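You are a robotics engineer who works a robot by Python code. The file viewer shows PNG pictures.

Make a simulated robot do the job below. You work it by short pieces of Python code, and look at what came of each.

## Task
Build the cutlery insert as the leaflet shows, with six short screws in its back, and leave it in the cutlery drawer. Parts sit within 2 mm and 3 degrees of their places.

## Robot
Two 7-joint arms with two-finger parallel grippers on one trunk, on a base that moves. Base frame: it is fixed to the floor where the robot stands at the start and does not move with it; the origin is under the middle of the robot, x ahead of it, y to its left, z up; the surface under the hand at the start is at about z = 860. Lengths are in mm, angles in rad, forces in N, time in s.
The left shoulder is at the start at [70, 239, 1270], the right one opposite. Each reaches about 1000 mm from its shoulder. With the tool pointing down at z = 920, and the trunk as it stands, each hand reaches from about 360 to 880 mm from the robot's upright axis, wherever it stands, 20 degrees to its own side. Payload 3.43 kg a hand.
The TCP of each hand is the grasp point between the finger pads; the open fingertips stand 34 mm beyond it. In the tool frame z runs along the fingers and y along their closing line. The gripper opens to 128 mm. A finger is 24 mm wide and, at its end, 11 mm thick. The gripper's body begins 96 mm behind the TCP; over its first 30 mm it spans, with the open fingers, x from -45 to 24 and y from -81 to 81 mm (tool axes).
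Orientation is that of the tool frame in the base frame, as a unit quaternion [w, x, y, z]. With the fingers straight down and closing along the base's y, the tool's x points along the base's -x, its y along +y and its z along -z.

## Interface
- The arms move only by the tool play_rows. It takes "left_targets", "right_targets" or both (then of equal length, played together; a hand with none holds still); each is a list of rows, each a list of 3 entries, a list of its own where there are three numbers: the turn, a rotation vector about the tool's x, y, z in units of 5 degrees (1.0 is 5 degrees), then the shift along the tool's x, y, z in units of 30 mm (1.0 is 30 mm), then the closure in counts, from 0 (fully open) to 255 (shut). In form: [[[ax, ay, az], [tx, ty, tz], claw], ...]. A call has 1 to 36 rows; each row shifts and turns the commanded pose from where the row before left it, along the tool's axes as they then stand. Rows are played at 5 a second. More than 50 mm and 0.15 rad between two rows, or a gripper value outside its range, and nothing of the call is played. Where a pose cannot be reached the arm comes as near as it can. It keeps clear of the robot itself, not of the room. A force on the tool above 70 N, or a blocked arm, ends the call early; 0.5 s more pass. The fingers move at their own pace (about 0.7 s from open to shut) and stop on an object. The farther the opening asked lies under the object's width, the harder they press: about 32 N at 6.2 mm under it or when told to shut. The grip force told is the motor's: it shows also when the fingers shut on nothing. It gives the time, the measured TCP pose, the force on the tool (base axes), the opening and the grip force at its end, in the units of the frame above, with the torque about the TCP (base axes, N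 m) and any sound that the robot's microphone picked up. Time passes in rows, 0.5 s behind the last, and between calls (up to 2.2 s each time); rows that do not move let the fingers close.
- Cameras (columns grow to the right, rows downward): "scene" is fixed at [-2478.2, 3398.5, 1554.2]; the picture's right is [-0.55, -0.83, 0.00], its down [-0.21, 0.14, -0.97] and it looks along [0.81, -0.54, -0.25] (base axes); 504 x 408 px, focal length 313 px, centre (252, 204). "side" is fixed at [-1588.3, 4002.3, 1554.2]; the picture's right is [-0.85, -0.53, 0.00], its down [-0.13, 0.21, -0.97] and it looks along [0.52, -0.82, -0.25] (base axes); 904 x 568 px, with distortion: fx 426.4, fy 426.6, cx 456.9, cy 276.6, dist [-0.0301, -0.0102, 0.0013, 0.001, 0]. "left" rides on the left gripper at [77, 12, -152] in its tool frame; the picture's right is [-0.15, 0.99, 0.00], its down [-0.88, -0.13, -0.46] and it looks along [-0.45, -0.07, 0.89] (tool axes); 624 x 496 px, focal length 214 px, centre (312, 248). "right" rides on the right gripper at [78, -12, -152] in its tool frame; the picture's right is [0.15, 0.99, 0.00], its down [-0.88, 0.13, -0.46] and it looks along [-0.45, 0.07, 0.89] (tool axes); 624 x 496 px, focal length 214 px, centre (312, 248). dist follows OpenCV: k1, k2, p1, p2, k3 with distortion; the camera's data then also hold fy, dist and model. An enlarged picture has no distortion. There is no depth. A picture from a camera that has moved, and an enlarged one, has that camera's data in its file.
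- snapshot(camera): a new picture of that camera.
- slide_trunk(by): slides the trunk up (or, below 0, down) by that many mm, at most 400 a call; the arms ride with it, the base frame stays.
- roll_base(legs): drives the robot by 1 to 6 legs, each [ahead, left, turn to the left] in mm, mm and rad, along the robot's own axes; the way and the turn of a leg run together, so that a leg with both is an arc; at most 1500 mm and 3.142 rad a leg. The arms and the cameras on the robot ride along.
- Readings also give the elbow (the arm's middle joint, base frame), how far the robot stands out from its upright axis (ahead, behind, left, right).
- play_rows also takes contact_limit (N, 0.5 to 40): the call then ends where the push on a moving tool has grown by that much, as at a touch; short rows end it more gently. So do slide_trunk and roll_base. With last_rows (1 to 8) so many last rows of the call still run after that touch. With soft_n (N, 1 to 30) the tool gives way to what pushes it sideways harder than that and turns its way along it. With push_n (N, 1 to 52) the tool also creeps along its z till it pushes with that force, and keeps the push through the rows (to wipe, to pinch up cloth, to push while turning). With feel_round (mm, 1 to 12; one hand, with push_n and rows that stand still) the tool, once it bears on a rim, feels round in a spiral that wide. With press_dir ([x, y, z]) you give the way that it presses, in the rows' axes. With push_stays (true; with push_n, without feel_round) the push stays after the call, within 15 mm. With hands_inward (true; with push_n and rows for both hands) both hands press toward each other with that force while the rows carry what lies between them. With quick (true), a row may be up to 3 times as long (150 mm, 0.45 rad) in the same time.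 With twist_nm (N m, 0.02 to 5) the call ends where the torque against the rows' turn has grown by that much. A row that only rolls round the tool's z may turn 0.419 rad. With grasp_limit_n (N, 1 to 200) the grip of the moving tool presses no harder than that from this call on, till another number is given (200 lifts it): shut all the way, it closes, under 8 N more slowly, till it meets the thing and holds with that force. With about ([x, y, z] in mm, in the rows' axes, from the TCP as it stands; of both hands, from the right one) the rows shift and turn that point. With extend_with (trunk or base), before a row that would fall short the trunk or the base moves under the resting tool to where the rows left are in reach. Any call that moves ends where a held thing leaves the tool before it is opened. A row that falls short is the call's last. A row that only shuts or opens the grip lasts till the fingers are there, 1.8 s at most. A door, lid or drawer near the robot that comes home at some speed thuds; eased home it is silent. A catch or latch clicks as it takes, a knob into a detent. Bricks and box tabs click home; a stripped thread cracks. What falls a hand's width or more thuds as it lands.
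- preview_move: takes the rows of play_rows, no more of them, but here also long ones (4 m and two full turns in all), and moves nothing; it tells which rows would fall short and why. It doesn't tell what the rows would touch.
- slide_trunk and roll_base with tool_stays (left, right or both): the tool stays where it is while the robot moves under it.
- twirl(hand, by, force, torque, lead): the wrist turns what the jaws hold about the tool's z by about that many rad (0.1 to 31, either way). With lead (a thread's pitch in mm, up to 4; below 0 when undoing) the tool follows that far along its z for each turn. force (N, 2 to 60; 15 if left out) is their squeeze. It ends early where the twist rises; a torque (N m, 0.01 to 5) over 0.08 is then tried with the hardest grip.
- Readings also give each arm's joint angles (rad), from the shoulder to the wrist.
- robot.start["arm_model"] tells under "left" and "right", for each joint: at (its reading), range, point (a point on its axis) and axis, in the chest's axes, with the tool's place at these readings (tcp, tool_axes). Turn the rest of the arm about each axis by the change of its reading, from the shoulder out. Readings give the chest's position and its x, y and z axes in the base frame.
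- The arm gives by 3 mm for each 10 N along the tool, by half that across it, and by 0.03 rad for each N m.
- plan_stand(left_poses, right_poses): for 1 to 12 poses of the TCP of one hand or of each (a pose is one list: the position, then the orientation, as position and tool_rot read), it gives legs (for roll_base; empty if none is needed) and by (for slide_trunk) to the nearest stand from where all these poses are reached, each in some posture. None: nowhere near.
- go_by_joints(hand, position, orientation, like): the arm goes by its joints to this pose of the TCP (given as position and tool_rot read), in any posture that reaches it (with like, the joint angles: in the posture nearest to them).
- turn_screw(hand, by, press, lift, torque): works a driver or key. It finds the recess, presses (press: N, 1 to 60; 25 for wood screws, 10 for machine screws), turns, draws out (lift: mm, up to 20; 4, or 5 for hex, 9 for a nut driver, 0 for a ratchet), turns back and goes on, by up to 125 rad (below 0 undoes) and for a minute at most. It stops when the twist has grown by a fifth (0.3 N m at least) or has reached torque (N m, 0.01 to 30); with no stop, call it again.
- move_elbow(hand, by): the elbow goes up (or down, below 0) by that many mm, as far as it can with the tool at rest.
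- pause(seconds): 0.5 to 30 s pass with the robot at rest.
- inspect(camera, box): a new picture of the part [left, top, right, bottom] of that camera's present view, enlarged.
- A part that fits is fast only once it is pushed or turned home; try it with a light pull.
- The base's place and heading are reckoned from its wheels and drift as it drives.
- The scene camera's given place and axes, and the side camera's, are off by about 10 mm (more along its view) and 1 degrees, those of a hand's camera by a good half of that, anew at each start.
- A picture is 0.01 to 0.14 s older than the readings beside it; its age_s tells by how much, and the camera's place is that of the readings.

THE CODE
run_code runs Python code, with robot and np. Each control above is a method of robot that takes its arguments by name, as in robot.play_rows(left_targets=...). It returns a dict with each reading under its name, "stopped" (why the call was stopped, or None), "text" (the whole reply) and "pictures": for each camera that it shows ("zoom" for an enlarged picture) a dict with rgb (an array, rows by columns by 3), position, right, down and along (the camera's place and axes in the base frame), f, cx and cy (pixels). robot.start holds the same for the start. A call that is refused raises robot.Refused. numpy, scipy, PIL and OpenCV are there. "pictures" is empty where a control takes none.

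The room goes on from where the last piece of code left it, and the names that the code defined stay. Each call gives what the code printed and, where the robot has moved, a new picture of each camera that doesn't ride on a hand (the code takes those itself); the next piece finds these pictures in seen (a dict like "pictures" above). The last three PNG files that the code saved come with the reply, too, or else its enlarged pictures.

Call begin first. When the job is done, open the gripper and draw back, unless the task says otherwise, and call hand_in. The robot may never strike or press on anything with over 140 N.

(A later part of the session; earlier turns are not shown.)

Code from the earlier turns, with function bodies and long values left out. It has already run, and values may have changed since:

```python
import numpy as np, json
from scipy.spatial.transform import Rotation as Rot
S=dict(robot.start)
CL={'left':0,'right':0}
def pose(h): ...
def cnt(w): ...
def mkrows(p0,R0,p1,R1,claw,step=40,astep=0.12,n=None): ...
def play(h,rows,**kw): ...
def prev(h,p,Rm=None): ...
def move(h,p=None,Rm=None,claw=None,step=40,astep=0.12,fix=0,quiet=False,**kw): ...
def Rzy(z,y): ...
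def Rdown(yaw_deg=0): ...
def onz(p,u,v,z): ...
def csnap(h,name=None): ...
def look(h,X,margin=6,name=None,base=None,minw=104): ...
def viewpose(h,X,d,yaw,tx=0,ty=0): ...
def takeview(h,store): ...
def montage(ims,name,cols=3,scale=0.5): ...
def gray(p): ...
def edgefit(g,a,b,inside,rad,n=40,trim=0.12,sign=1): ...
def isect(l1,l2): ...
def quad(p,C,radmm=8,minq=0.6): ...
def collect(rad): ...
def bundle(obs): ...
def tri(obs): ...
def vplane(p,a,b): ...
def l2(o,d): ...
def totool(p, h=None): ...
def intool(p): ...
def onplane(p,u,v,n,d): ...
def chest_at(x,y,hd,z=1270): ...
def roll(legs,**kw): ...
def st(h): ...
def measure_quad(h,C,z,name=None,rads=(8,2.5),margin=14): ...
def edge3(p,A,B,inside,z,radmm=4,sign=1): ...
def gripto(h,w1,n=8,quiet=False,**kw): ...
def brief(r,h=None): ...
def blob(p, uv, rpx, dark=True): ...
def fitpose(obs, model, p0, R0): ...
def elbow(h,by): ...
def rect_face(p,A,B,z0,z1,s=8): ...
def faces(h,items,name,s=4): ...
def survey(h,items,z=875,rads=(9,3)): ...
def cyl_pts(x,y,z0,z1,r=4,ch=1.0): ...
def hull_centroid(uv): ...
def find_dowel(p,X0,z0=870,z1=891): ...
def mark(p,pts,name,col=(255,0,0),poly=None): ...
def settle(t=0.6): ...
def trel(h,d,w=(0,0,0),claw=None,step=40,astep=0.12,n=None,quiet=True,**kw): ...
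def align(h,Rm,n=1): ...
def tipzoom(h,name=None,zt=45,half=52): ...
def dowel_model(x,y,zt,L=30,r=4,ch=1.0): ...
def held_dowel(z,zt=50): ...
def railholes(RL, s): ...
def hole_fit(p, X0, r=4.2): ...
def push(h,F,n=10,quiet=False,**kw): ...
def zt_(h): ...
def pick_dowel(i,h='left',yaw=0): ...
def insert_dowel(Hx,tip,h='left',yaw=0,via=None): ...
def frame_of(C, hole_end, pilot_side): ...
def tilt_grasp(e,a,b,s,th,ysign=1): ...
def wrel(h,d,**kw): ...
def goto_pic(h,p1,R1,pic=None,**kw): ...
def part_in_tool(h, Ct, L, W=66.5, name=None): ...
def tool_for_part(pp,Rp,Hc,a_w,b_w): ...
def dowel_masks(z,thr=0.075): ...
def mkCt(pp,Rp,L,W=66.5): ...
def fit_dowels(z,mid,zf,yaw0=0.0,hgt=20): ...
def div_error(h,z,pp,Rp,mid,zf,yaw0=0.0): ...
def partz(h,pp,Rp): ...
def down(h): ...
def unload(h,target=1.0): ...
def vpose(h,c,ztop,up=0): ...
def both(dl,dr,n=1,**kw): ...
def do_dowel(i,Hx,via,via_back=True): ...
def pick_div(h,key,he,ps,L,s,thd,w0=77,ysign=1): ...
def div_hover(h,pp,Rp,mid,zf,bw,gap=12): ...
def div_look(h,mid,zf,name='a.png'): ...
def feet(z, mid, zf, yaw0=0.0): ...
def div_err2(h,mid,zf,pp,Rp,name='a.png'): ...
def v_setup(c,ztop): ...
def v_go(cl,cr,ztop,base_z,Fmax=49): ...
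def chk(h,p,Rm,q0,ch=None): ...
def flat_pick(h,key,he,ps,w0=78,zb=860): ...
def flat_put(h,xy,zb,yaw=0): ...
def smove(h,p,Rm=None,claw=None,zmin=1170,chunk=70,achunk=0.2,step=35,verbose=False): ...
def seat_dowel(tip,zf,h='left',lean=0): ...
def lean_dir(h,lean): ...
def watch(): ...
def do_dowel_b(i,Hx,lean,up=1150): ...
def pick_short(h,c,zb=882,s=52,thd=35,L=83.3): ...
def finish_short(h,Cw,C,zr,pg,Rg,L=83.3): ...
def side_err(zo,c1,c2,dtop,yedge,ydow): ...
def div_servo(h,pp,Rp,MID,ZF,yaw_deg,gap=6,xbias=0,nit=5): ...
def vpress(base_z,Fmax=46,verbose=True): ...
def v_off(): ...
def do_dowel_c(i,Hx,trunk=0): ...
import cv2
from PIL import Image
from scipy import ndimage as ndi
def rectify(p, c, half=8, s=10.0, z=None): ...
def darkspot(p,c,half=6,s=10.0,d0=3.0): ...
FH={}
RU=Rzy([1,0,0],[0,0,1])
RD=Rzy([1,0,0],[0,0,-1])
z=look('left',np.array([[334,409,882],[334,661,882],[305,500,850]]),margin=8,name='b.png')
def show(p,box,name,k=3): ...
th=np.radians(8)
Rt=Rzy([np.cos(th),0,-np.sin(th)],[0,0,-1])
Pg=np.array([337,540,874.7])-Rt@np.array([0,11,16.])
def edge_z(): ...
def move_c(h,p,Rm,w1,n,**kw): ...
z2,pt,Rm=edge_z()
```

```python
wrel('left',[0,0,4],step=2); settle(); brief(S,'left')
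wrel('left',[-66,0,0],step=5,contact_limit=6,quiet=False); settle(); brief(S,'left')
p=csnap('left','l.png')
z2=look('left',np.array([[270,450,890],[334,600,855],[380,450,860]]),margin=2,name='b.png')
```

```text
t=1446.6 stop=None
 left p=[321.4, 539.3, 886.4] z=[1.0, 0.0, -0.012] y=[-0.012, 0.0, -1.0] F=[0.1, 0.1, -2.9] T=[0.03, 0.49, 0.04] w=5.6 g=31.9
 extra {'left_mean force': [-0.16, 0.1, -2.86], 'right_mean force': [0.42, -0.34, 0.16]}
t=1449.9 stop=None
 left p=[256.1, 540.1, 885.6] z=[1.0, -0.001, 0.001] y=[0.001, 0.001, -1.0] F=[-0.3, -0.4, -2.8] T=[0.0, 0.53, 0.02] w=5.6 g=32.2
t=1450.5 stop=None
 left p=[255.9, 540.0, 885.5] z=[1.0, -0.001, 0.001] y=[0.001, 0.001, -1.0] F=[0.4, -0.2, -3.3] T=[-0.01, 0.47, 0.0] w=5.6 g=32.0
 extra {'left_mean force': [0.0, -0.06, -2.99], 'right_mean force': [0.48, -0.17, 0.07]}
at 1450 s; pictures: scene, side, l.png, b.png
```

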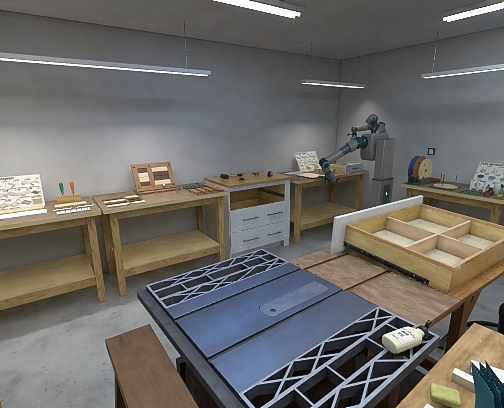

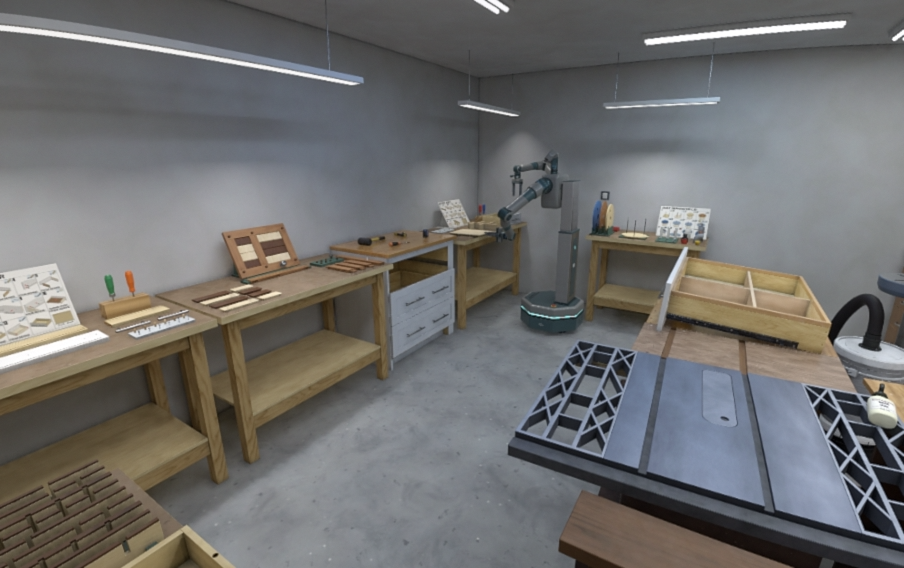

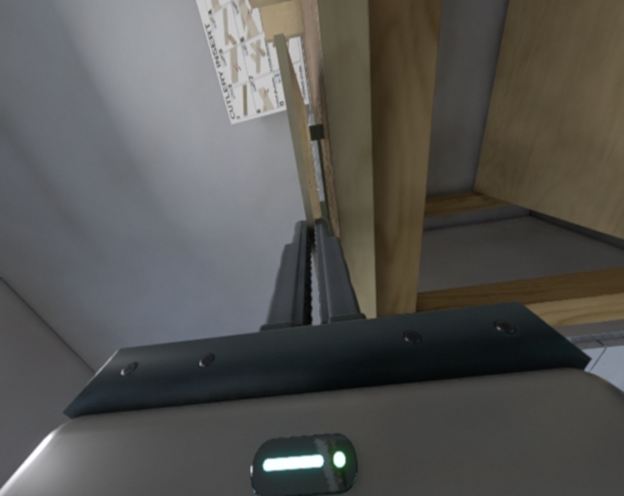

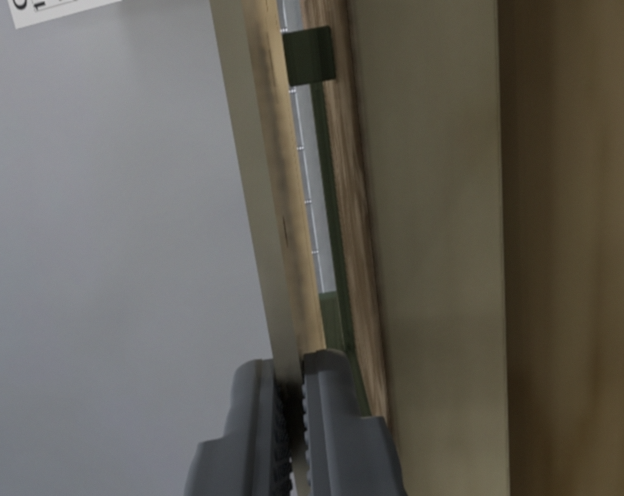

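```python
print(tri([(z2,(336,79)),(z,(327,171))]),tri([(z2,(331,27)),(z,(324,143))]), onz(z2,336,79,860.))
for k in range(4):
    wrel('left',[0,0,-1.6],step=1); settle(); print(S['left_position'],S['left_mean force'],S['left_wrist_torque'])
    if S['left_mean force'][2]>-1.0: break
```

```text
(array([393.88, 468.41, 860.07]), [0.89, 0.89]) (array([406.32, 452.29, 858.94]), [0.74, 0.74]) [410.8  468.84 860.  ]
[255.1, 540.1, 883.8] [0.47, 0.05, -3.11] [0.02, 0.5, -0.01]
[255.4, 540.4, 882.0] [0.3, 0.38, -2.29] [0.08, 0.3, -0.04]
[254.6, 541.1, 880.5] [-0.31, -0.09, -2.39] [0.12, 0.24, -0.04]
[255.9, 539.0, 879.5] [0.11, 0.09, -2.27] [0.07, 0.19, -0.02]
at 1456 s; pictures: scene, side
```

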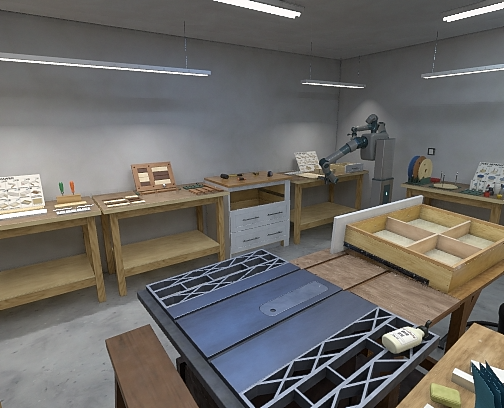

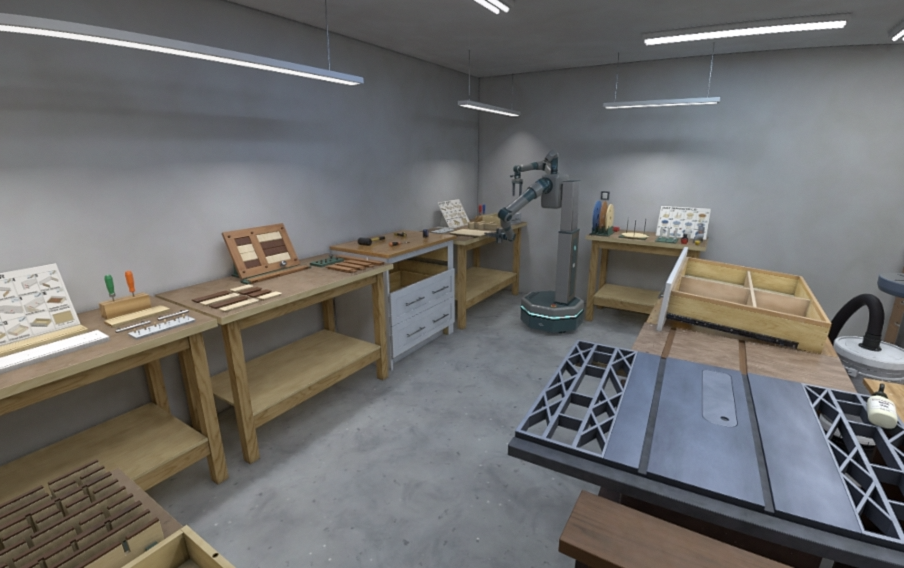

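```python
gripto('left',12,8)
z2=look('left',np.array([[270,510,890],[300,560,858]]),margin=2,name='b.png')
print(totool(z2)[0])
```

```text
t=1458.2 stop=None
 left p=[255.3, 539.6, 880.8] z=[1.0, -0.002, 0.004] y=[0.004, -0.006, -1.0] F=[0.0, -0.7, -0.1] T=[0.0, 0.0, 0.04] w=11.9 g=0.0
 extra {'left_mean force': [0.26, -0.11, -1.19], 'right_mean force': [0.07, -0.01, 0.03]}
[254.62 539.24 880.83]
at 1458 s; pictures: scene, side, b.png
```

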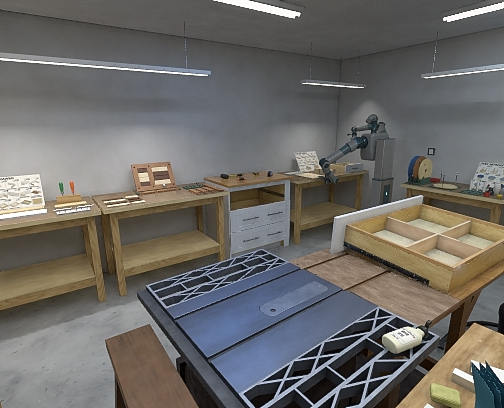

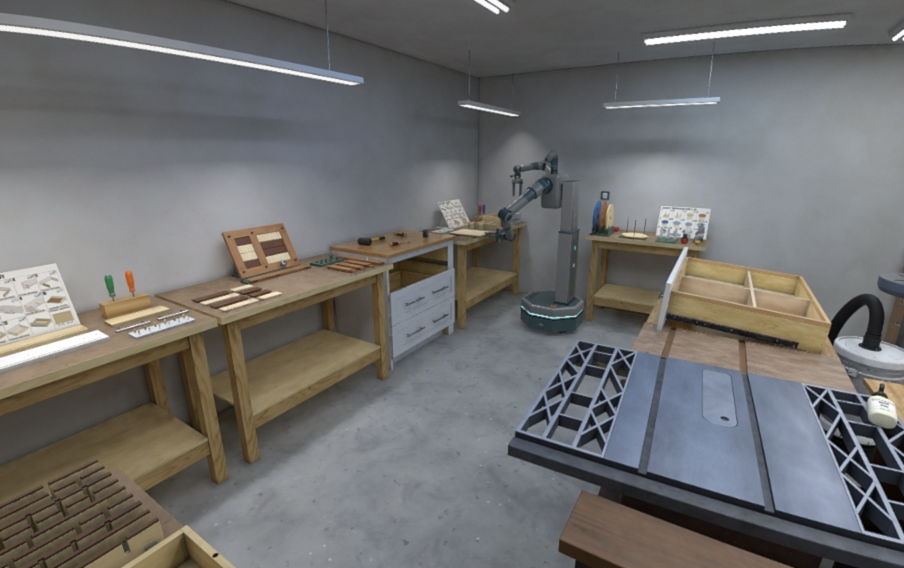

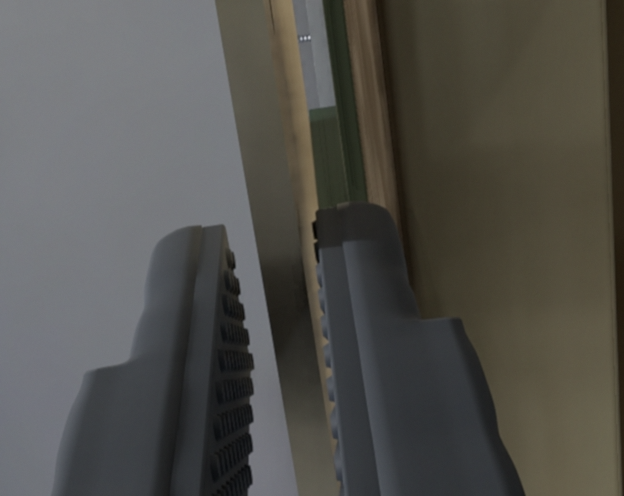

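```python
r=wrel('left',[52,0,-0.5],step=4,contact_limit=3,quiet=False)
z2=look('left',np.array([[270,510,890],[340,560,858]]),margin=2,name='a.png')
if not r['stopped']:
    gripto('left',4,5,quiet=True); gripto('left',0,2)
    wrel('left',[0,0,25],step=4,contact_limit=8); settle(); brief(S,'left')
p=csnap('left','l.png')
```

```text
t=1461.5 stop=None
 left p=[307.5, 539.3, 878.5] z=[1.0, -0.002, 0.004] y=[0.004, -0.006, -1.0] F=[-0.3, 0.2, 0.1] T=[0.02, 0.02, 0.04] w=11.9 g=0.1
t=1464.7 stop=None
 left p=[307.4, 539.1, 878.9] z=[1.0, -0.0, -0.002] y=[-0.002, -0.002, -1.0] F=[1.1, 0.1, -0.1] T=[0.03, -0.07, 0.07] w=5.9 g=32.2
 extra {'left_mean force': [-0.42, 0.53, 0.79], 'right_mean force': [-0.01, 0.09, 0.05]}
t=1467.2 stop=None
 left p=[307.9, 541.5, 904.5] z=[1.0, -0.005, -0.007] y=[-0.007, -0.005, -1.0] F=[-0.5, 0.6, -2.5] T=[0.01, 0.41, -0.02] w=5.9 g=32.0
 extra {'left_mean force': [0.07, 0.09, -2.95], 'right_mean force': [-0.31, -0.26, -0.29]}
at 1467 s; pictures: scene, side, a.png, l.png
```

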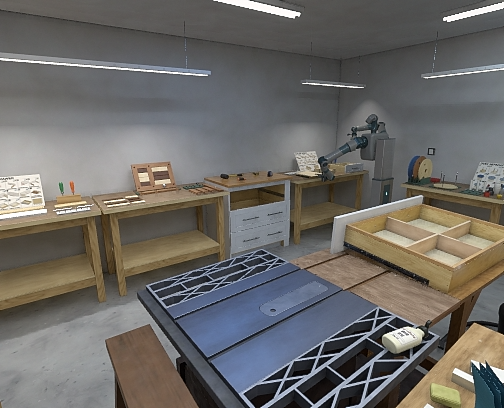

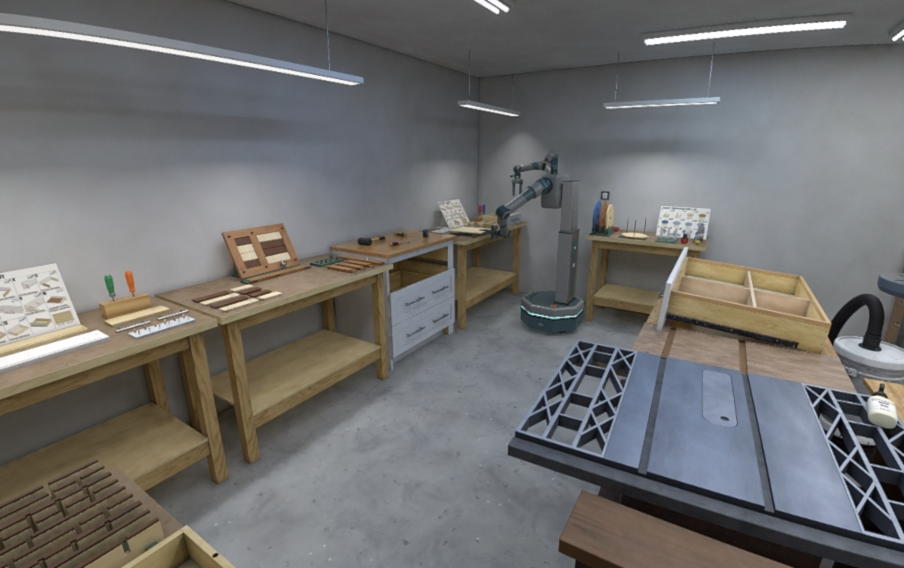

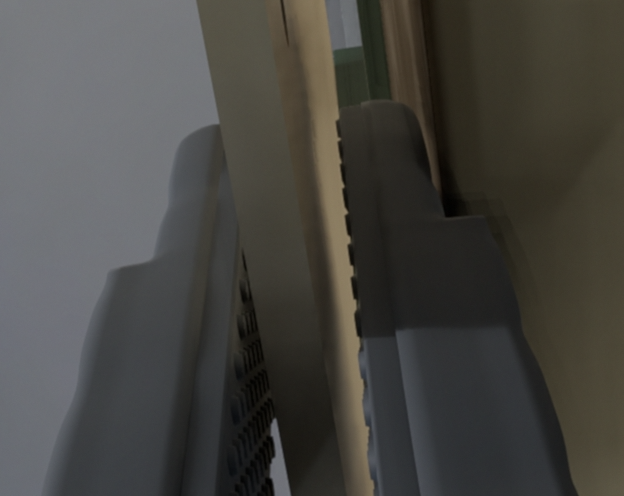

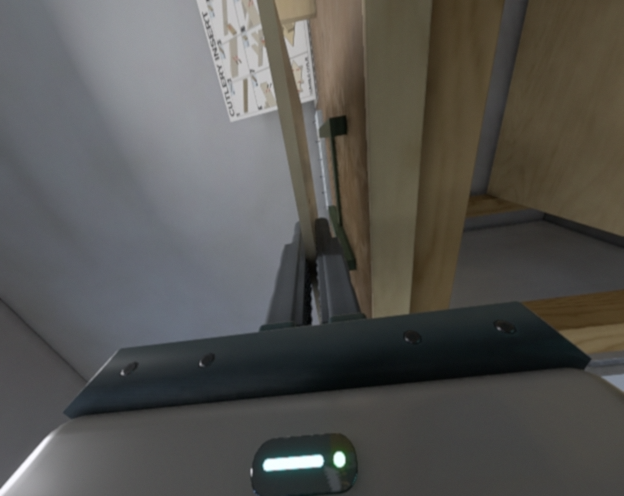

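```python
smove('left',[345,520,1035],RD,zmin=1000)
st('left')
rows=[[[0,0,-90/5/14],[0,0,0],CL['left']]]*28
print(robot.preview_move(left_targets=rows)['text'])
r=play('left',rows[:14]); brief(r,'left'); st('left')
pr=csnap('right','r.png')
```

```text
q [1.005, 0.97, -1.789, 2.11, -0.77, -1.337, -2.751] elbow [2.2, 803.8, 1179.3] out [670.0, 299.0, 650.0, 619.0]
every row is in reach
t=1472.5 stop=None
 left p=[344.5, 520.5, 1034.4] z=[1.0, 0.004, 0.001] y=[0.004, -1.0, -0.001] F=[0.3, -0.4, -2.3] T=[-0.01, 0.44, 0.0] w=5.9 g=31.7
  q [0.756, 0.986, -1.468, 2.11, -0.798, -1.213, -1.297] elbow [-37.2, 808.1, 1141.0] out [669.0, 299.0, 652.0, 619.0]
at 1473 s; pictures: scene, side, r.png
```

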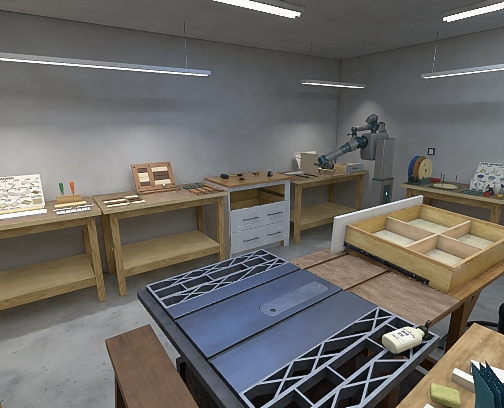

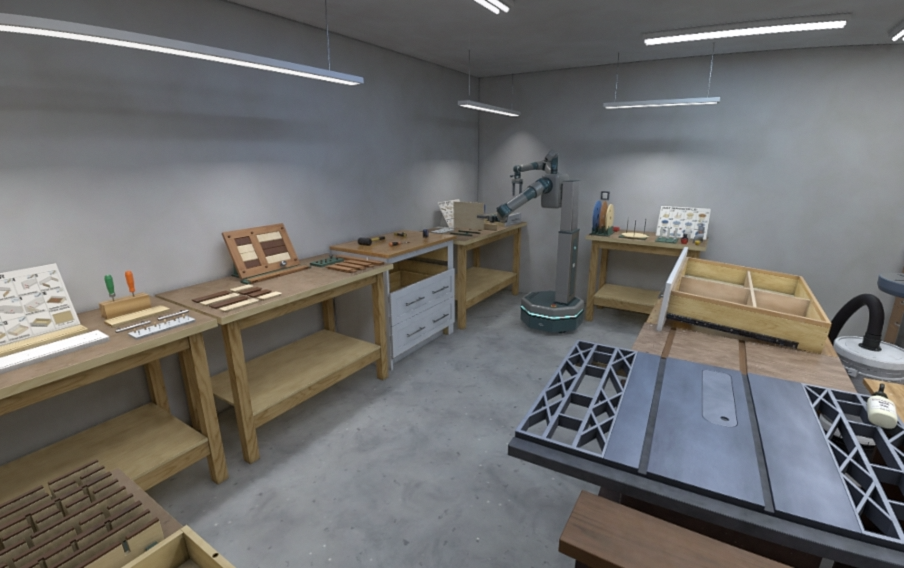

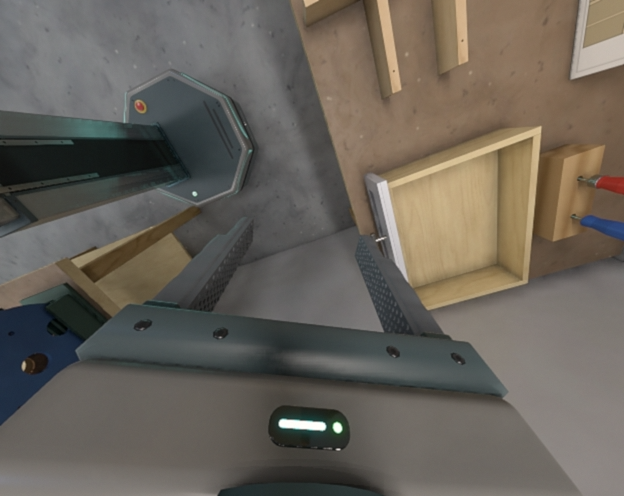

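```python
r=play('left',rows[14:]); brief(r,'left'); st('left')
smove('left',[356,300,1000],RU,zmin=1020,verbose=True)
st('left')
print(prev('left',[356,188,945],RU))
print(prev('right',[470,60,1170],Rdown(-90)))
print(prev('right',[470,60,1170],Rdown(-180)))
print(prev('right',[470,60,1170],Rdown(-135)))
```

```text
t=1475.9 stop=None
 left p=[344.3, 520.3, 1033.8] z=[1.0, 0.001, -0.001] y=[0.001, -0.003, 1.0] F=[0.1, -0.5, -2.1] T=[-0.04, 0.43, 0.01] w=5.9 g=31.8
  q [0.503, 0.946, -1.131, 2.108, -0.801, -1.073, 0.131] elbow [-77.8, 801.3, 1097.7] out [669.0, 299.0, 650.0, 619.0]
[351.3, 466.9, 1028.9] [-49.2, 760.7, 1066.3]
[346.1, 406.9, 1014.6] [-35.2, 714.5, 1028.5]
[354.4, 354.5, 1012.7] [-11.0, 667.3, 1008.3]
left elbow [51.7, 681.9, 1075.4] [0.815, 0.595, -1.574, 2.002, -0.768, -1.457, 0.119] None {}
[355.6, 300.1, 997.6] [62.3, 627.3, 1049.4]
  q [0.805, 0.463, -1.583, 1.915, -0.78, -1.497, 0.096] elbow [62.3, 627.3, 1049.4] out [680.0, 299.0, 464.0, 621.0]
every row is in reach
every row is in reach
every row is in reach
every row is in reach
at 1482 s; pictures: scene, side
```

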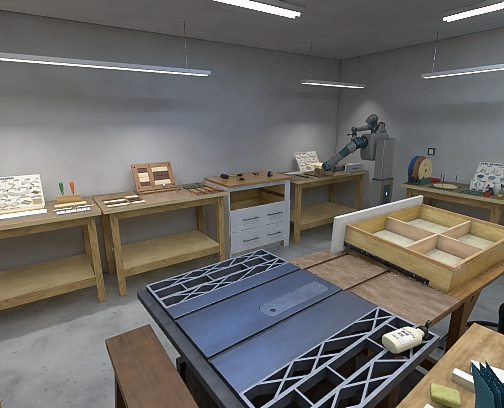

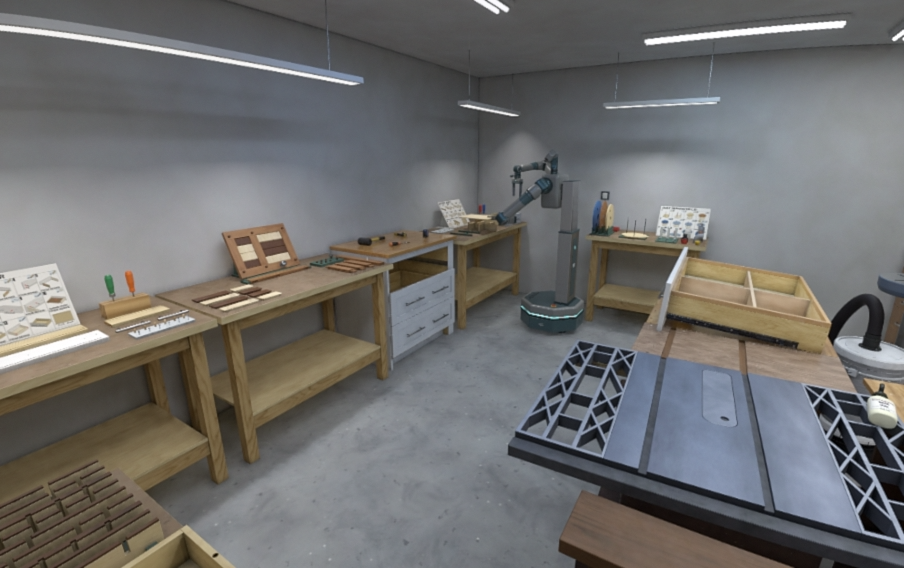

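```python
smove('left',[356,470,985],RU,zmin=1020)
smove('right',[490,105,1100],Rdown(-90),claw=0,zmin=1200); st('right')
settle(1.0)
pr=csnap('right','r.png')
def holes(h,GH,z,d0=3.0,half=7,name='m.png'):
    out={};ims=[]
    for k,c in GH.items():
        c=np.array([c[0],c[1],z])
        zz=look(h,np.array([c-[5,5,0],c+[5,5,0]]),margin=6)
        X,d,im=darkspot(zz,c,half=half,d0=d0); out[k]=X
        im=rectify(zz,X,half=9,s=16)[0]; ims.append(im)
        print(k,np.round(X,2),'d',round(d,2))
    Image.fromarray(np.vstack([np.hstack(ims[:3]),np.hstack(ims[3:6])])).save(name)
    return out
FH2=holes('right',FH,926.5,half=9)
```

```text
q [1.724, 0.223, -1.918, 0.93, -1.262, 1.408, -0.913] elbow [200.7, -74.0, 1385.0] out [862.0, 299.0, 603.0, 389.0]
S1 [588.73 282.41 926.5 ] d 2.94
S2 [477.77 284.3  926.5 ] d 2.92
R1 [628.33 221.27 926.5 ] d 2.46
R2 [355.62 225.95 926.5 ] d 2.44
L1 [545.19  91.3  926.5 ] d 2.86
L2 [433.98  93.24 926.5 ] d 2.83
at 1491 s; pictures: scene, side, r.png, m.png
```

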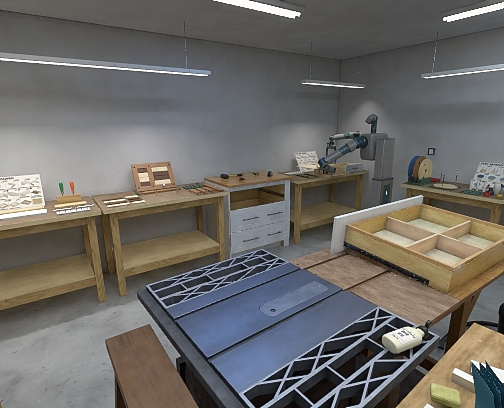

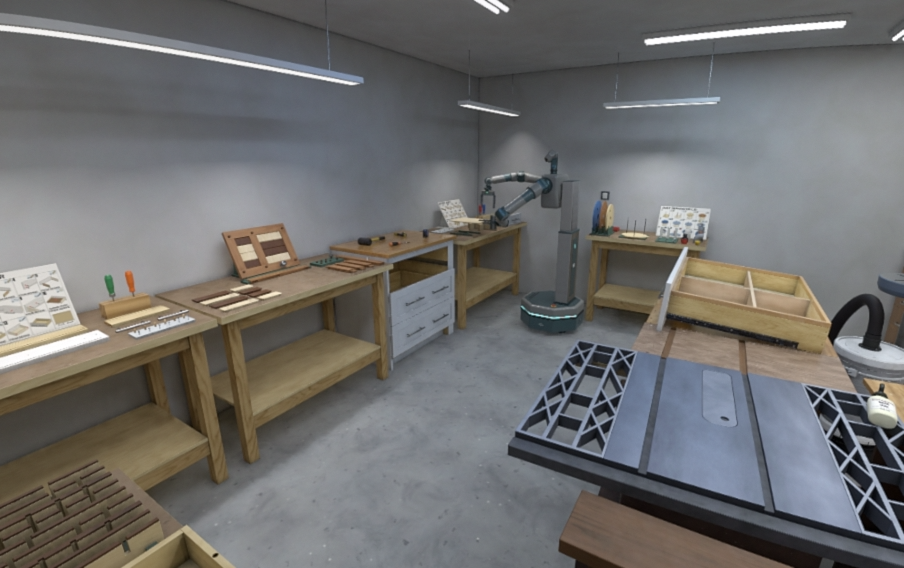

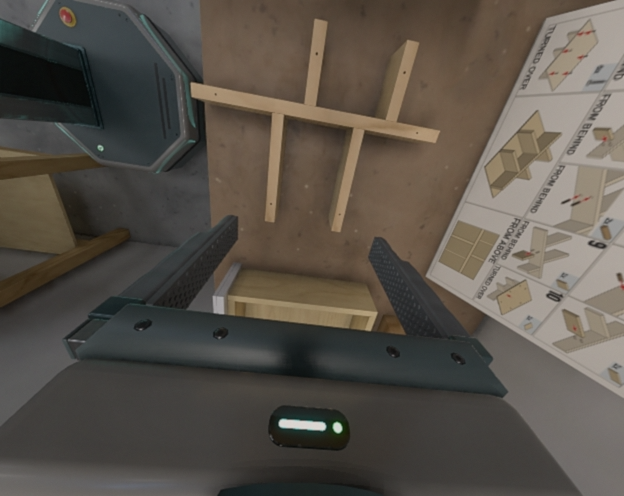

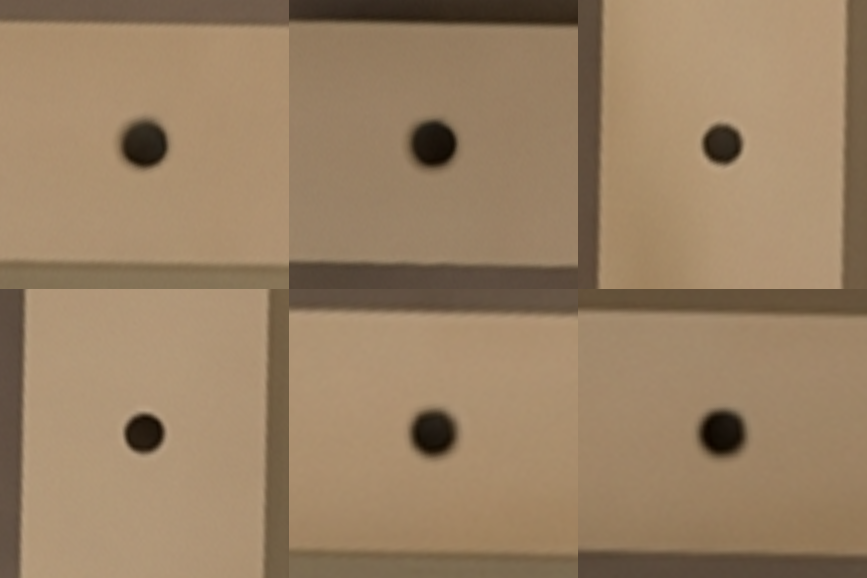

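```python
REF=csnap('right')
zz=look('right',np.array([[400,0,860],[420,20,860]]),margin=6)
print(REF['along'],zz['along'],REF['position'],zz['position'],zz['cx'],zz['cy'])
REFZ=[look('right',np.array([c-np.array([20,20,0]),c+np.array([20,20,0])]),margin=6) for c in (np.array([400,-82,963.]),np.array([640,-82,963.]),np.array([780,100,870.]))]
montage([q['rgb'] for q in REFZ],'a.png',cols=3,scale=0.5)
smove('left',[357,300,965],RU,zmin=1020)
Ru1=Rot.from_euler('z',-0.98,degrees=True).as_matrix()@RU
smove('left',[358,189,943],Ru1,zmin=1000); settle(); brief(S); st('left')
pr=csnap('right','r.png'); pl=csnap('left','l.png')
```

```text
[ 0.07 -0.44 -0.89] [ 0.07 -0.44 -0.89] [ 481.47  190.71 1261.4 ] [ 481.47  190.71 1261.4 ] 610.8 334.7
t=1498.6 stop=None
 left p=[360.0, 185.8, 943.5] z=[1.0, -0.01, 0.004] y=[-0.004, 0.002, 1.0] F=[-0.3, 0.5, -3.2] T=[-0.02, 0.39, -0.01] w=5.9 g=31.4
 right p=[491.2, 105.8, 1102.2] z=[0.003, 0.003, -1.0] y=[1.0, -0.0, 0.003] F=[-0.1, -0.4, -0.3] T=[-0.03, 0.0, 0.0] w=127.9 g=0.0
 extra {'left_mean force': [0.16, 0.08, -3.28], 'right_mean force': [0.23, -0.15, 0.0]}
  q [0.752, 0.185, -1.611, 1.599, -0.838, -1.484, 0.143] elbow [72.2, 512.0, 1013.9] out [863.0, 299.0, 348.0, 390.0]
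at 1499 s; pictures: scene, side, a.png, r.png, l.png
```

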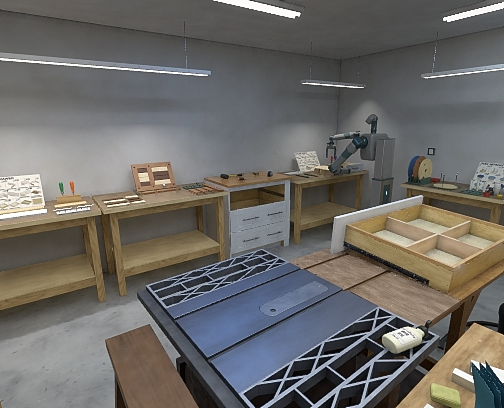

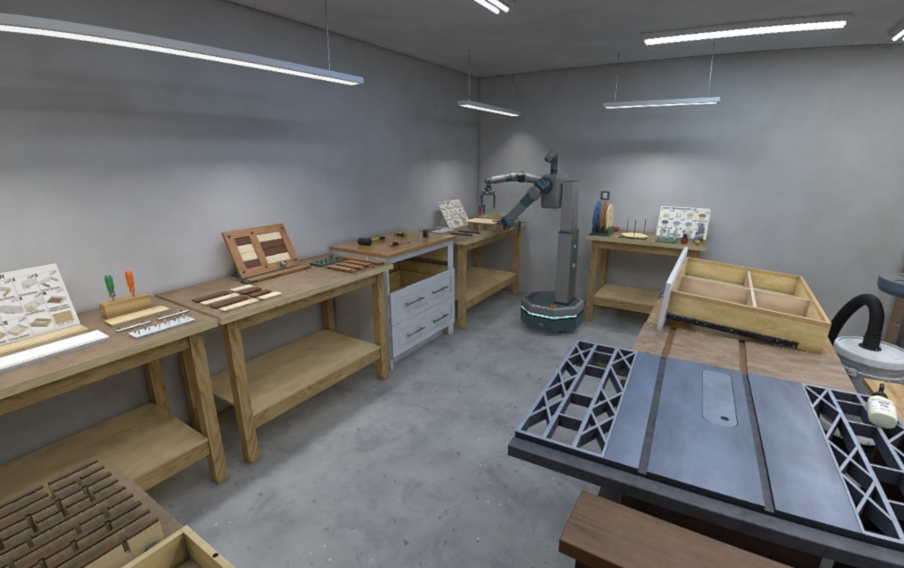

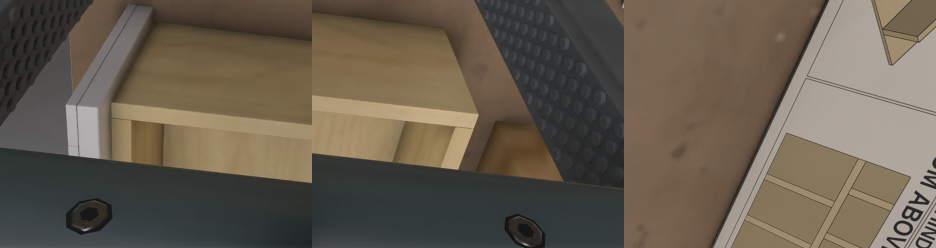

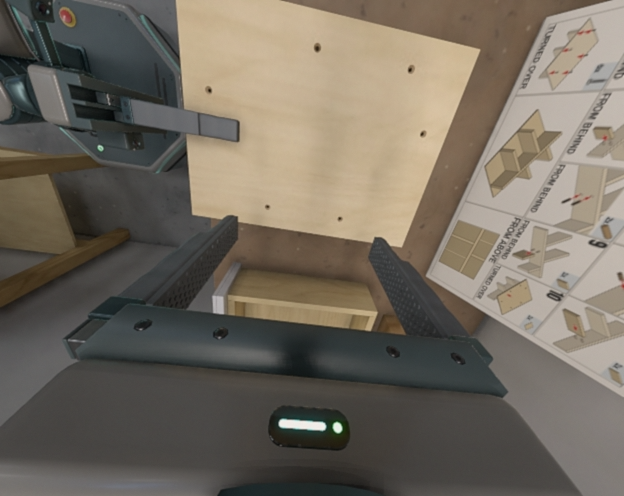

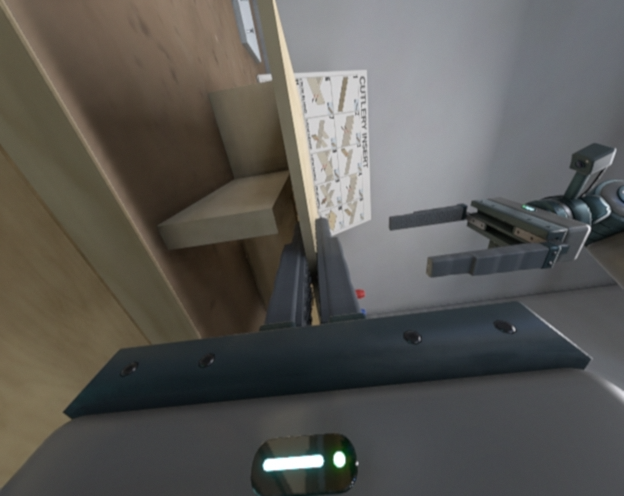

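```python
def frz(p):
    q=dict(p)
    for k in ('position','right','down','along'): q[k]=REF[k]
    return q
def refshift():
    out=[]
    for c,r0 in zip((np.array([400,-82,963.]),np.array([640,-82,963.]),np.array([780,100,870.])),REFZ):
        q=frz(look('right',np.array([c-np.array([20,20,0]),c+np.array([20,20,0])]),margin=6))
        cc=c+({0:np.array([-20,0,0]),1:np.array([0,0,0]),2:np.array([10,0,0])}[len(out)])
        a=rectify(r0,cc,half=25,s=5)[0].astype('f4').mean(2); b=rectify(q,cc,half=25,s=5)[0].astype('f4').mean(2)
        (du,dv),resp=cv2.phaseCorrelate(a,b,cv2.createHanningWindow(a.shape,cv2.CV_32F))
        out.append([round(-dv/5,2),round(-du/5,2)])
    return out
print(refshift())
def pholes(z,guess,name='m.png',fz=True,h='right'):
    ims=[];pics={}
    for k,c in guess.items():
        c=np.array([c[0],c[1],z]); zz=look(h,np.array([c-[5,5,0],c+[5,5,0]]),margin=6)
        if fz: zz=frz(zz)
        pics[k]=zz; ims.append(rectify(zz,c,half=9,s=16)[0])
    Image.fromarray(np.vstack([np.hstack(ims[:3]),np.hstack(ims[3:6])])).save(name)
    return pics
pics=pholes(946.5,FH2)
```

```text
[[-0.45, 0.5], [0.03, 0.23], [-0.1, 0.77]]
at 1499 s; pictures: m.png
```

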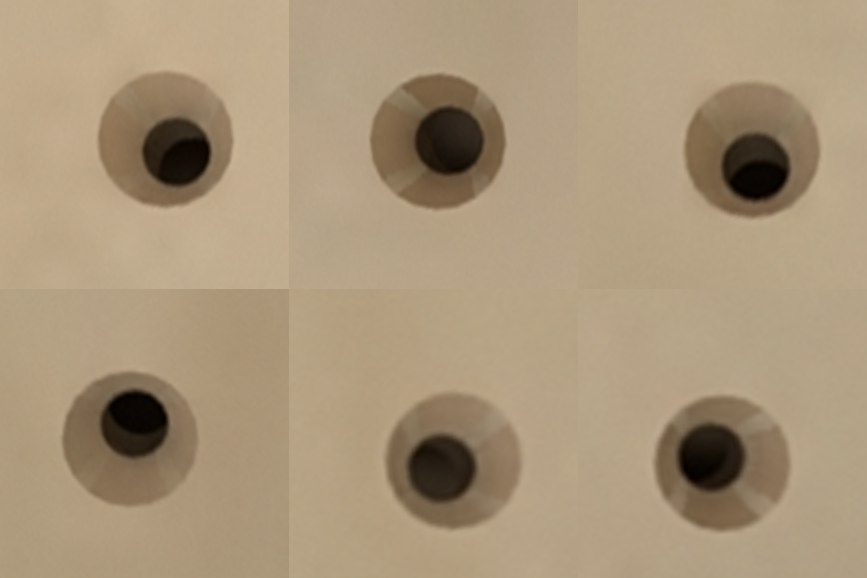

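```python
def rimfit(p,c,r=4.2,half=10,s=10.0,search=5):
    im,X,_=rectify(p,c,half,s); g=ndi.gaussian_filter(np.log(im.astype(float).mean(2)+5),1.0)
    n=g.shape[0]; m=(n-1)/2
    a=np.linspace(0,2*np.pi,72,endpoint=False)
    def sc(i,j,r):
        o=ndi.map_coordinates(g,[i+(r+.25)*s*np.cos(a),j+(r+.25)*s*np.sin(a)],order=1,mode='nearest')
        n_=ndi.map_coordinates(g,[i+(r-.25)*s*np.cos(a),j+(r-.25)*s*np.sin(a)],order=1,mode='nearest')
        return np.mean(np.tanh((o-n_)/0.12))
    best=max((sc(m+di,m+dj,r),m+di,m+dj) for di in np.arange(-search*s,search*s+1,2) for dj in np.arange(-search*s,search*s+1,2))
    from scipy.optimize import minimize
    o=minimize(lambda v:-sc(v[0],v[1],v[2]/s),[best[1],best[2],r*s],method='Nelder-Mead',options=dict(xatol=.05,fatol=1e-4,initial_simplex=np.array([best[1],best[2],r*s])+np.vstack([np.zeros(3),np.eye(3)])))
    i,j,rr=o.x
    return np.array([c[0]-(i-m)/s,c[1]-(j-m)/s,c[2]]),rr/s,-o.fun
def rigid2(A,B):
    A=np.array(A)[:,:2];B=np.array(B)[:,:2]; a=A-A.mean(0); b=B-B.mean(0)
    th=np.arctan2((a[:,0]*b[:,1]-a[:,1]*b[:,0]).sum(),(a*b).sum()); Rm=np.array([[np.cos(th),-np.sin(th)],[np.sin(th),np.cos(th)]])
    scl=np.sqrt((a**2).sum()/(b**2).sum())
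    return th,Rm,B.mean(0)-Rm@A.mean(0),scl,b-a@Rm.T
def panel_err(z,sh=(0,0)):
    pics=pholes(z,FH2); P={}
    for k in FH2:
        X,r,q=rimfit(pics[k],np.array([*FH2[k][:2],z])); X[:2]-=sh; P[k]=X; print(k,X[:2]-FH2[k][:2],round(r,2),round(q,2))
    th,R2,t,scl,res=rigid2(list(P.values()),list(FH2.values()))
    print('turn',np.degrees(th).round(2),'scale',scl.round(4),'res',np.abs(res).max().round(2),'centre shift',(np.mean(list(FH2.values()),0)-np.mean(list(P.values()),0))[:2])
    return th,R2,t,scl
th,R2,t,scl=panel_err(946.5,(-0.15,0.5))
```

```text
S1 [ 0.48 -1.82] 4.21 0.98
S2 [ 0.31 -0.75] 4.2 0.99
R1 [-0.2  -2.36] 4.22 0.97
R2 [-0.2   0.39] 4.2 0.97
L1 [-1.58 -1.76] 4.22 0.95
L2 [-1.71 -0.51] 4.2 0.97
turn 0.59 scale 1.001 res 0.21 centre shift [0.48 1.14]
at 1499 s; pictures: m.png
```

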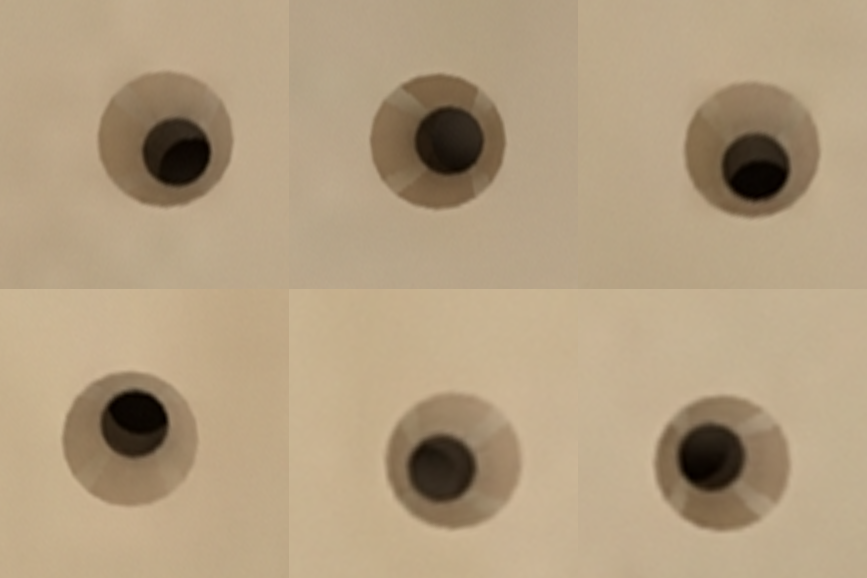

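```python
def pcorr(th,R2,t,dz=0,gain=1.0,**kw):
    p0,R0=pose('left'); d=R2@p0[:2]+t-p0[:2]
    return trel('left',R0.T@np.array([*(gain*d),dz]),R0.T@np.array([0,0,gain*th]),step=3,**kw)
r=pcorr(th,R2,t,dz=-10,contact_limit=3); settle(); brief(S,'left')
sh=np.mean(refshift(),0); print(sh)
th,R2,t,scl=panel_err(936.5,sh)
```

```text
t=1500.9 stop=None
 left p=[359.2, 187.3, 931.6] z=[1.0, -0.001, 0.005] y=[-0.005, -0.005, 1.0] F=[-0.6, 0.4, -4.1] T=[-0.02, 0.42, 0.04] w=5.9 g=32.3
 extra {'left_mean force': [-0.2, -0.34, -3.27], 'right_mean force': [-0.14, -0.17, -0.09]}
[-0.15  0.51]
S1 [-0.6   2.68] 4.21 0.98
S2 [-0.61  2.81] 4.19 0.99
R1 [-0.9   2.55] 4.21 0.98
R2 [-0.48  2.98] 4.19 0.97
L1 [-1.03  2.8 ] 4.19 0.96
L2 [-0.85  3.05] 4.18 0.97
turn 0.1 scale 0.999 res 0.22 centre shift [ 0.74 -2.81]
at 1501 s; pictures: scene, side, m.png
```

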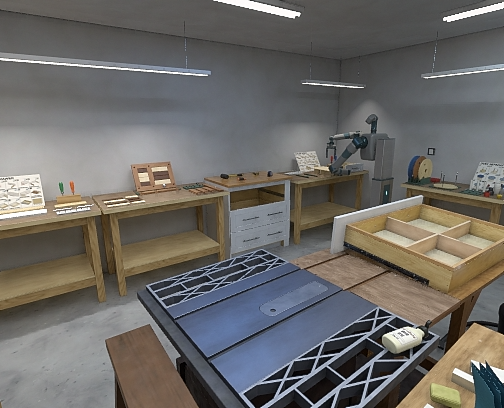

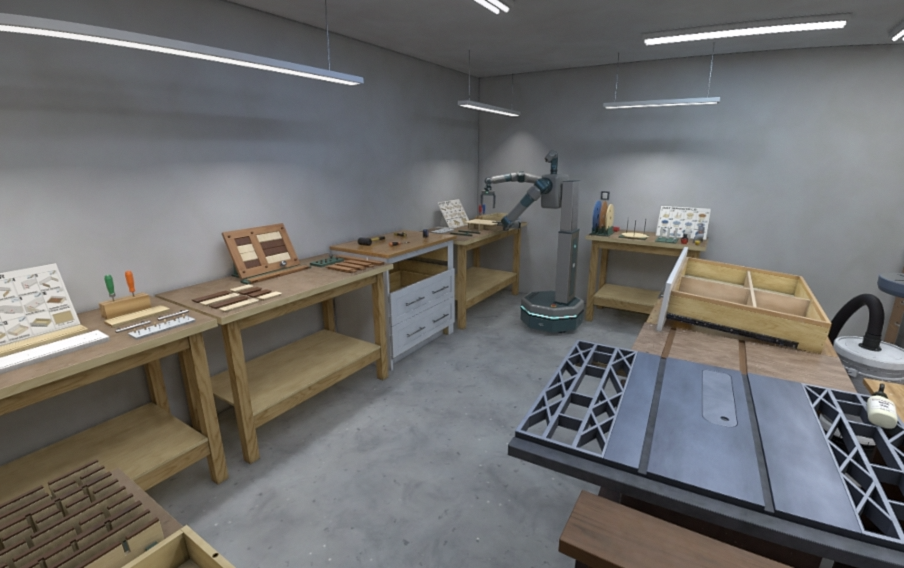

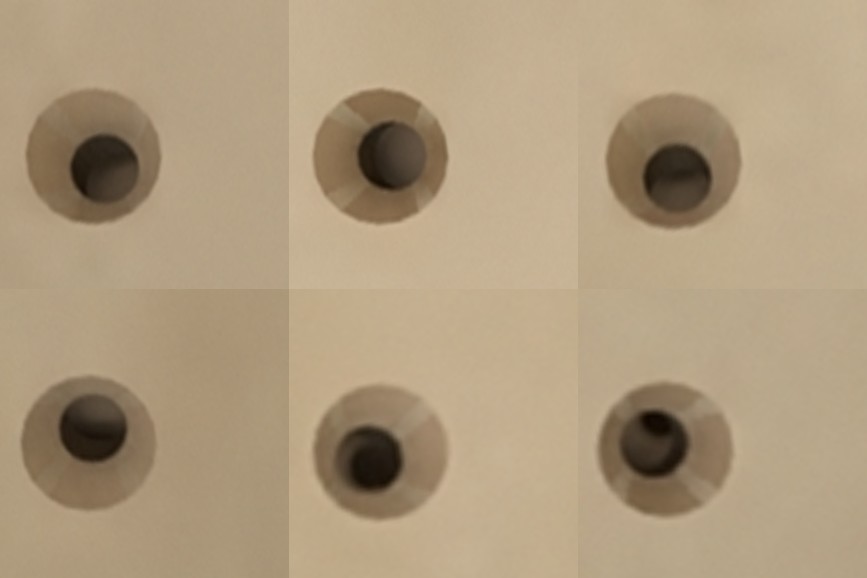

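```python
import io,contextlib
def perr(z):
    with contextlib.redirect_stdout(io.StringIO()) as f:
        sh=np.mean(refshift(),0); o=panel_err(z,sh)
    print(f.getvalue().splitlines()[-1],'ref',sh,'z~',round(1261.4-(1261.4-z)/o[3]**1,1)); return o
zc=936.2
for k in range(3):
    dz=-1.0 if k<2 else 0
    r=pcorr(th,R2,t,dz=dz,gain=0.8); settle(); zc+=dz
    print(S['left_position'],S['left_mean force'],S['left_wrist_torque'])
    th,R2,t,scl=perr(zc)
```

```text
[359.7, 185.3, 931.2] [0.01, -0.41, -3.25] [-0.01, 0.42, 0.01]
turn 0.1 scale 1.003 res 0.38 centre shift [-0.65 -0.9 ] ref [-0.16  0.5 ] z~ 936.2
[359.3, 185.6, 931.0] [0.2, 0.34, -3.04] [-0.02, 0.41, 0.0]
turn 0.1 scale 1.002 res 0.28 centre shift [0.19 0.7 ] ref [-0.16  0.53] z~ 934.8
[359.6, 185.8, 930.7] [-0.15, 0.04, -3.0] [0.0, 0.42, 0.02]
turn 0.1 scale 1.0008 res 0.17 centre shift [-0.14  0.57] ref [-0.16  0.51] z~ 934.5
at 1504 s; pictures: scene, side, m.png
```

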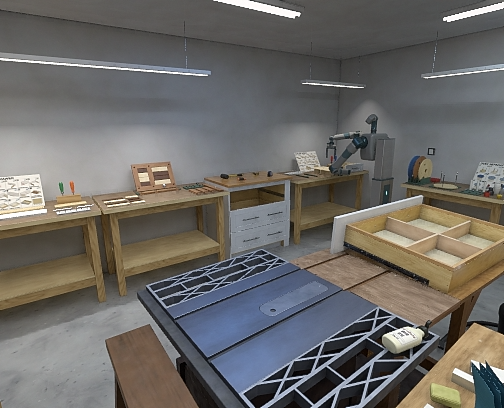

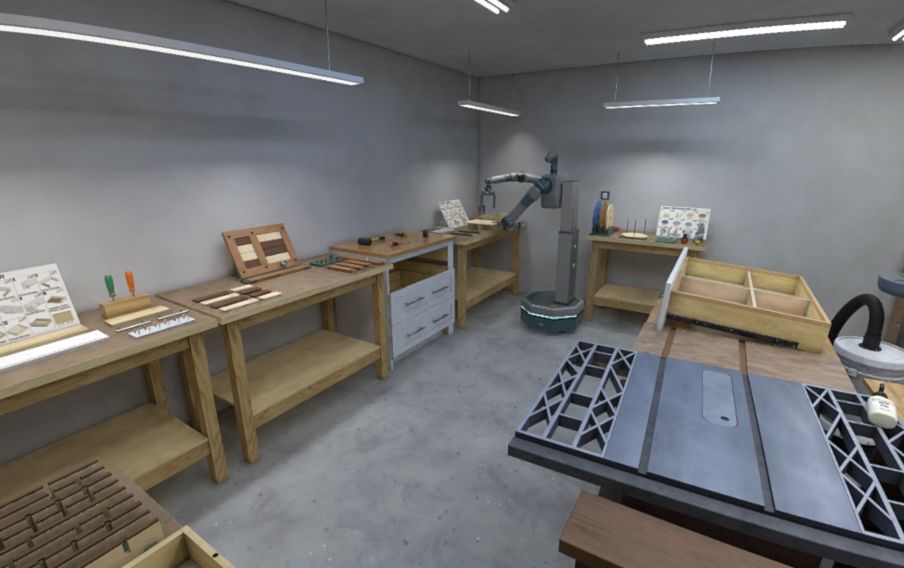

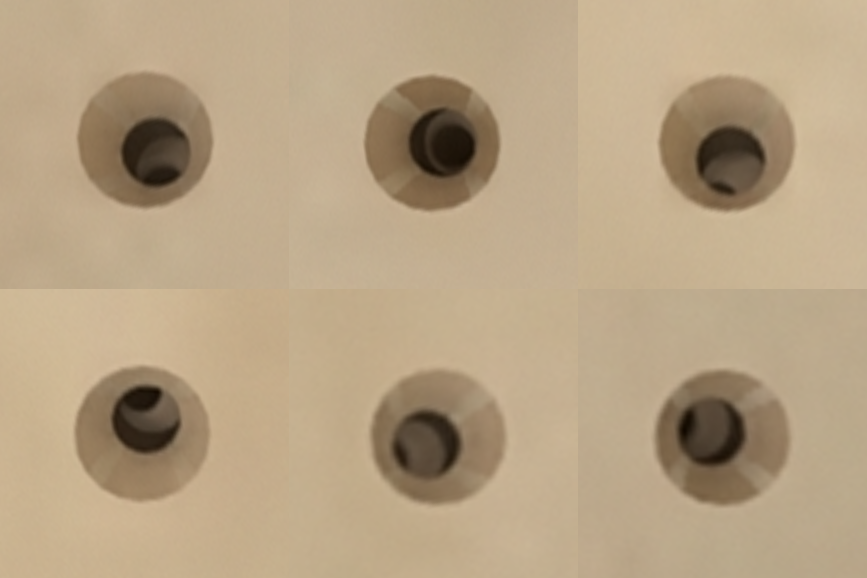

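```python
for k in range(3):
    r=pcorr(th,R2,t,dz=-1.0,gain=0.7); settle(); zc=max(932.5,zc-0.8)
    print(S['left_position'],S['left_mean force'],S['left_wrist_torque'])
    th,R2,t,scl=perr(zc)
    if S['left_mean force'][2]>-2.3: break
```

```text
[360.9, 184.0, 929.2] [-0.07, -0.13, -3.17] [0.02, 0.44, 0.02]
turn 0.1 scale 1.0023 res 0.3 centre shift [-0.52  0.44] ref [-0.15  0.51] z~ 934.1
[361.0, 186.7, 930.2] [0.33, -0.39, -3.06] [-0.06, 0.4, -0.01]
turn 0.1 scale 1.0036 res 0.46 centre shift [-0.04 -0.21] ref [-0.19  0.53] z~ 933.8
[359.5, 185.7, 930.1] [0.85, 0.59, 0.69] [0.03, 0.53, -0.02]
turn -0.35 scale 1.0036 res 0.49 centre shift [ 0.62 -1.14] ref [-0.06  0.54] z~ 933.7
at 1507 s; pictures: scene, side, m.png
```

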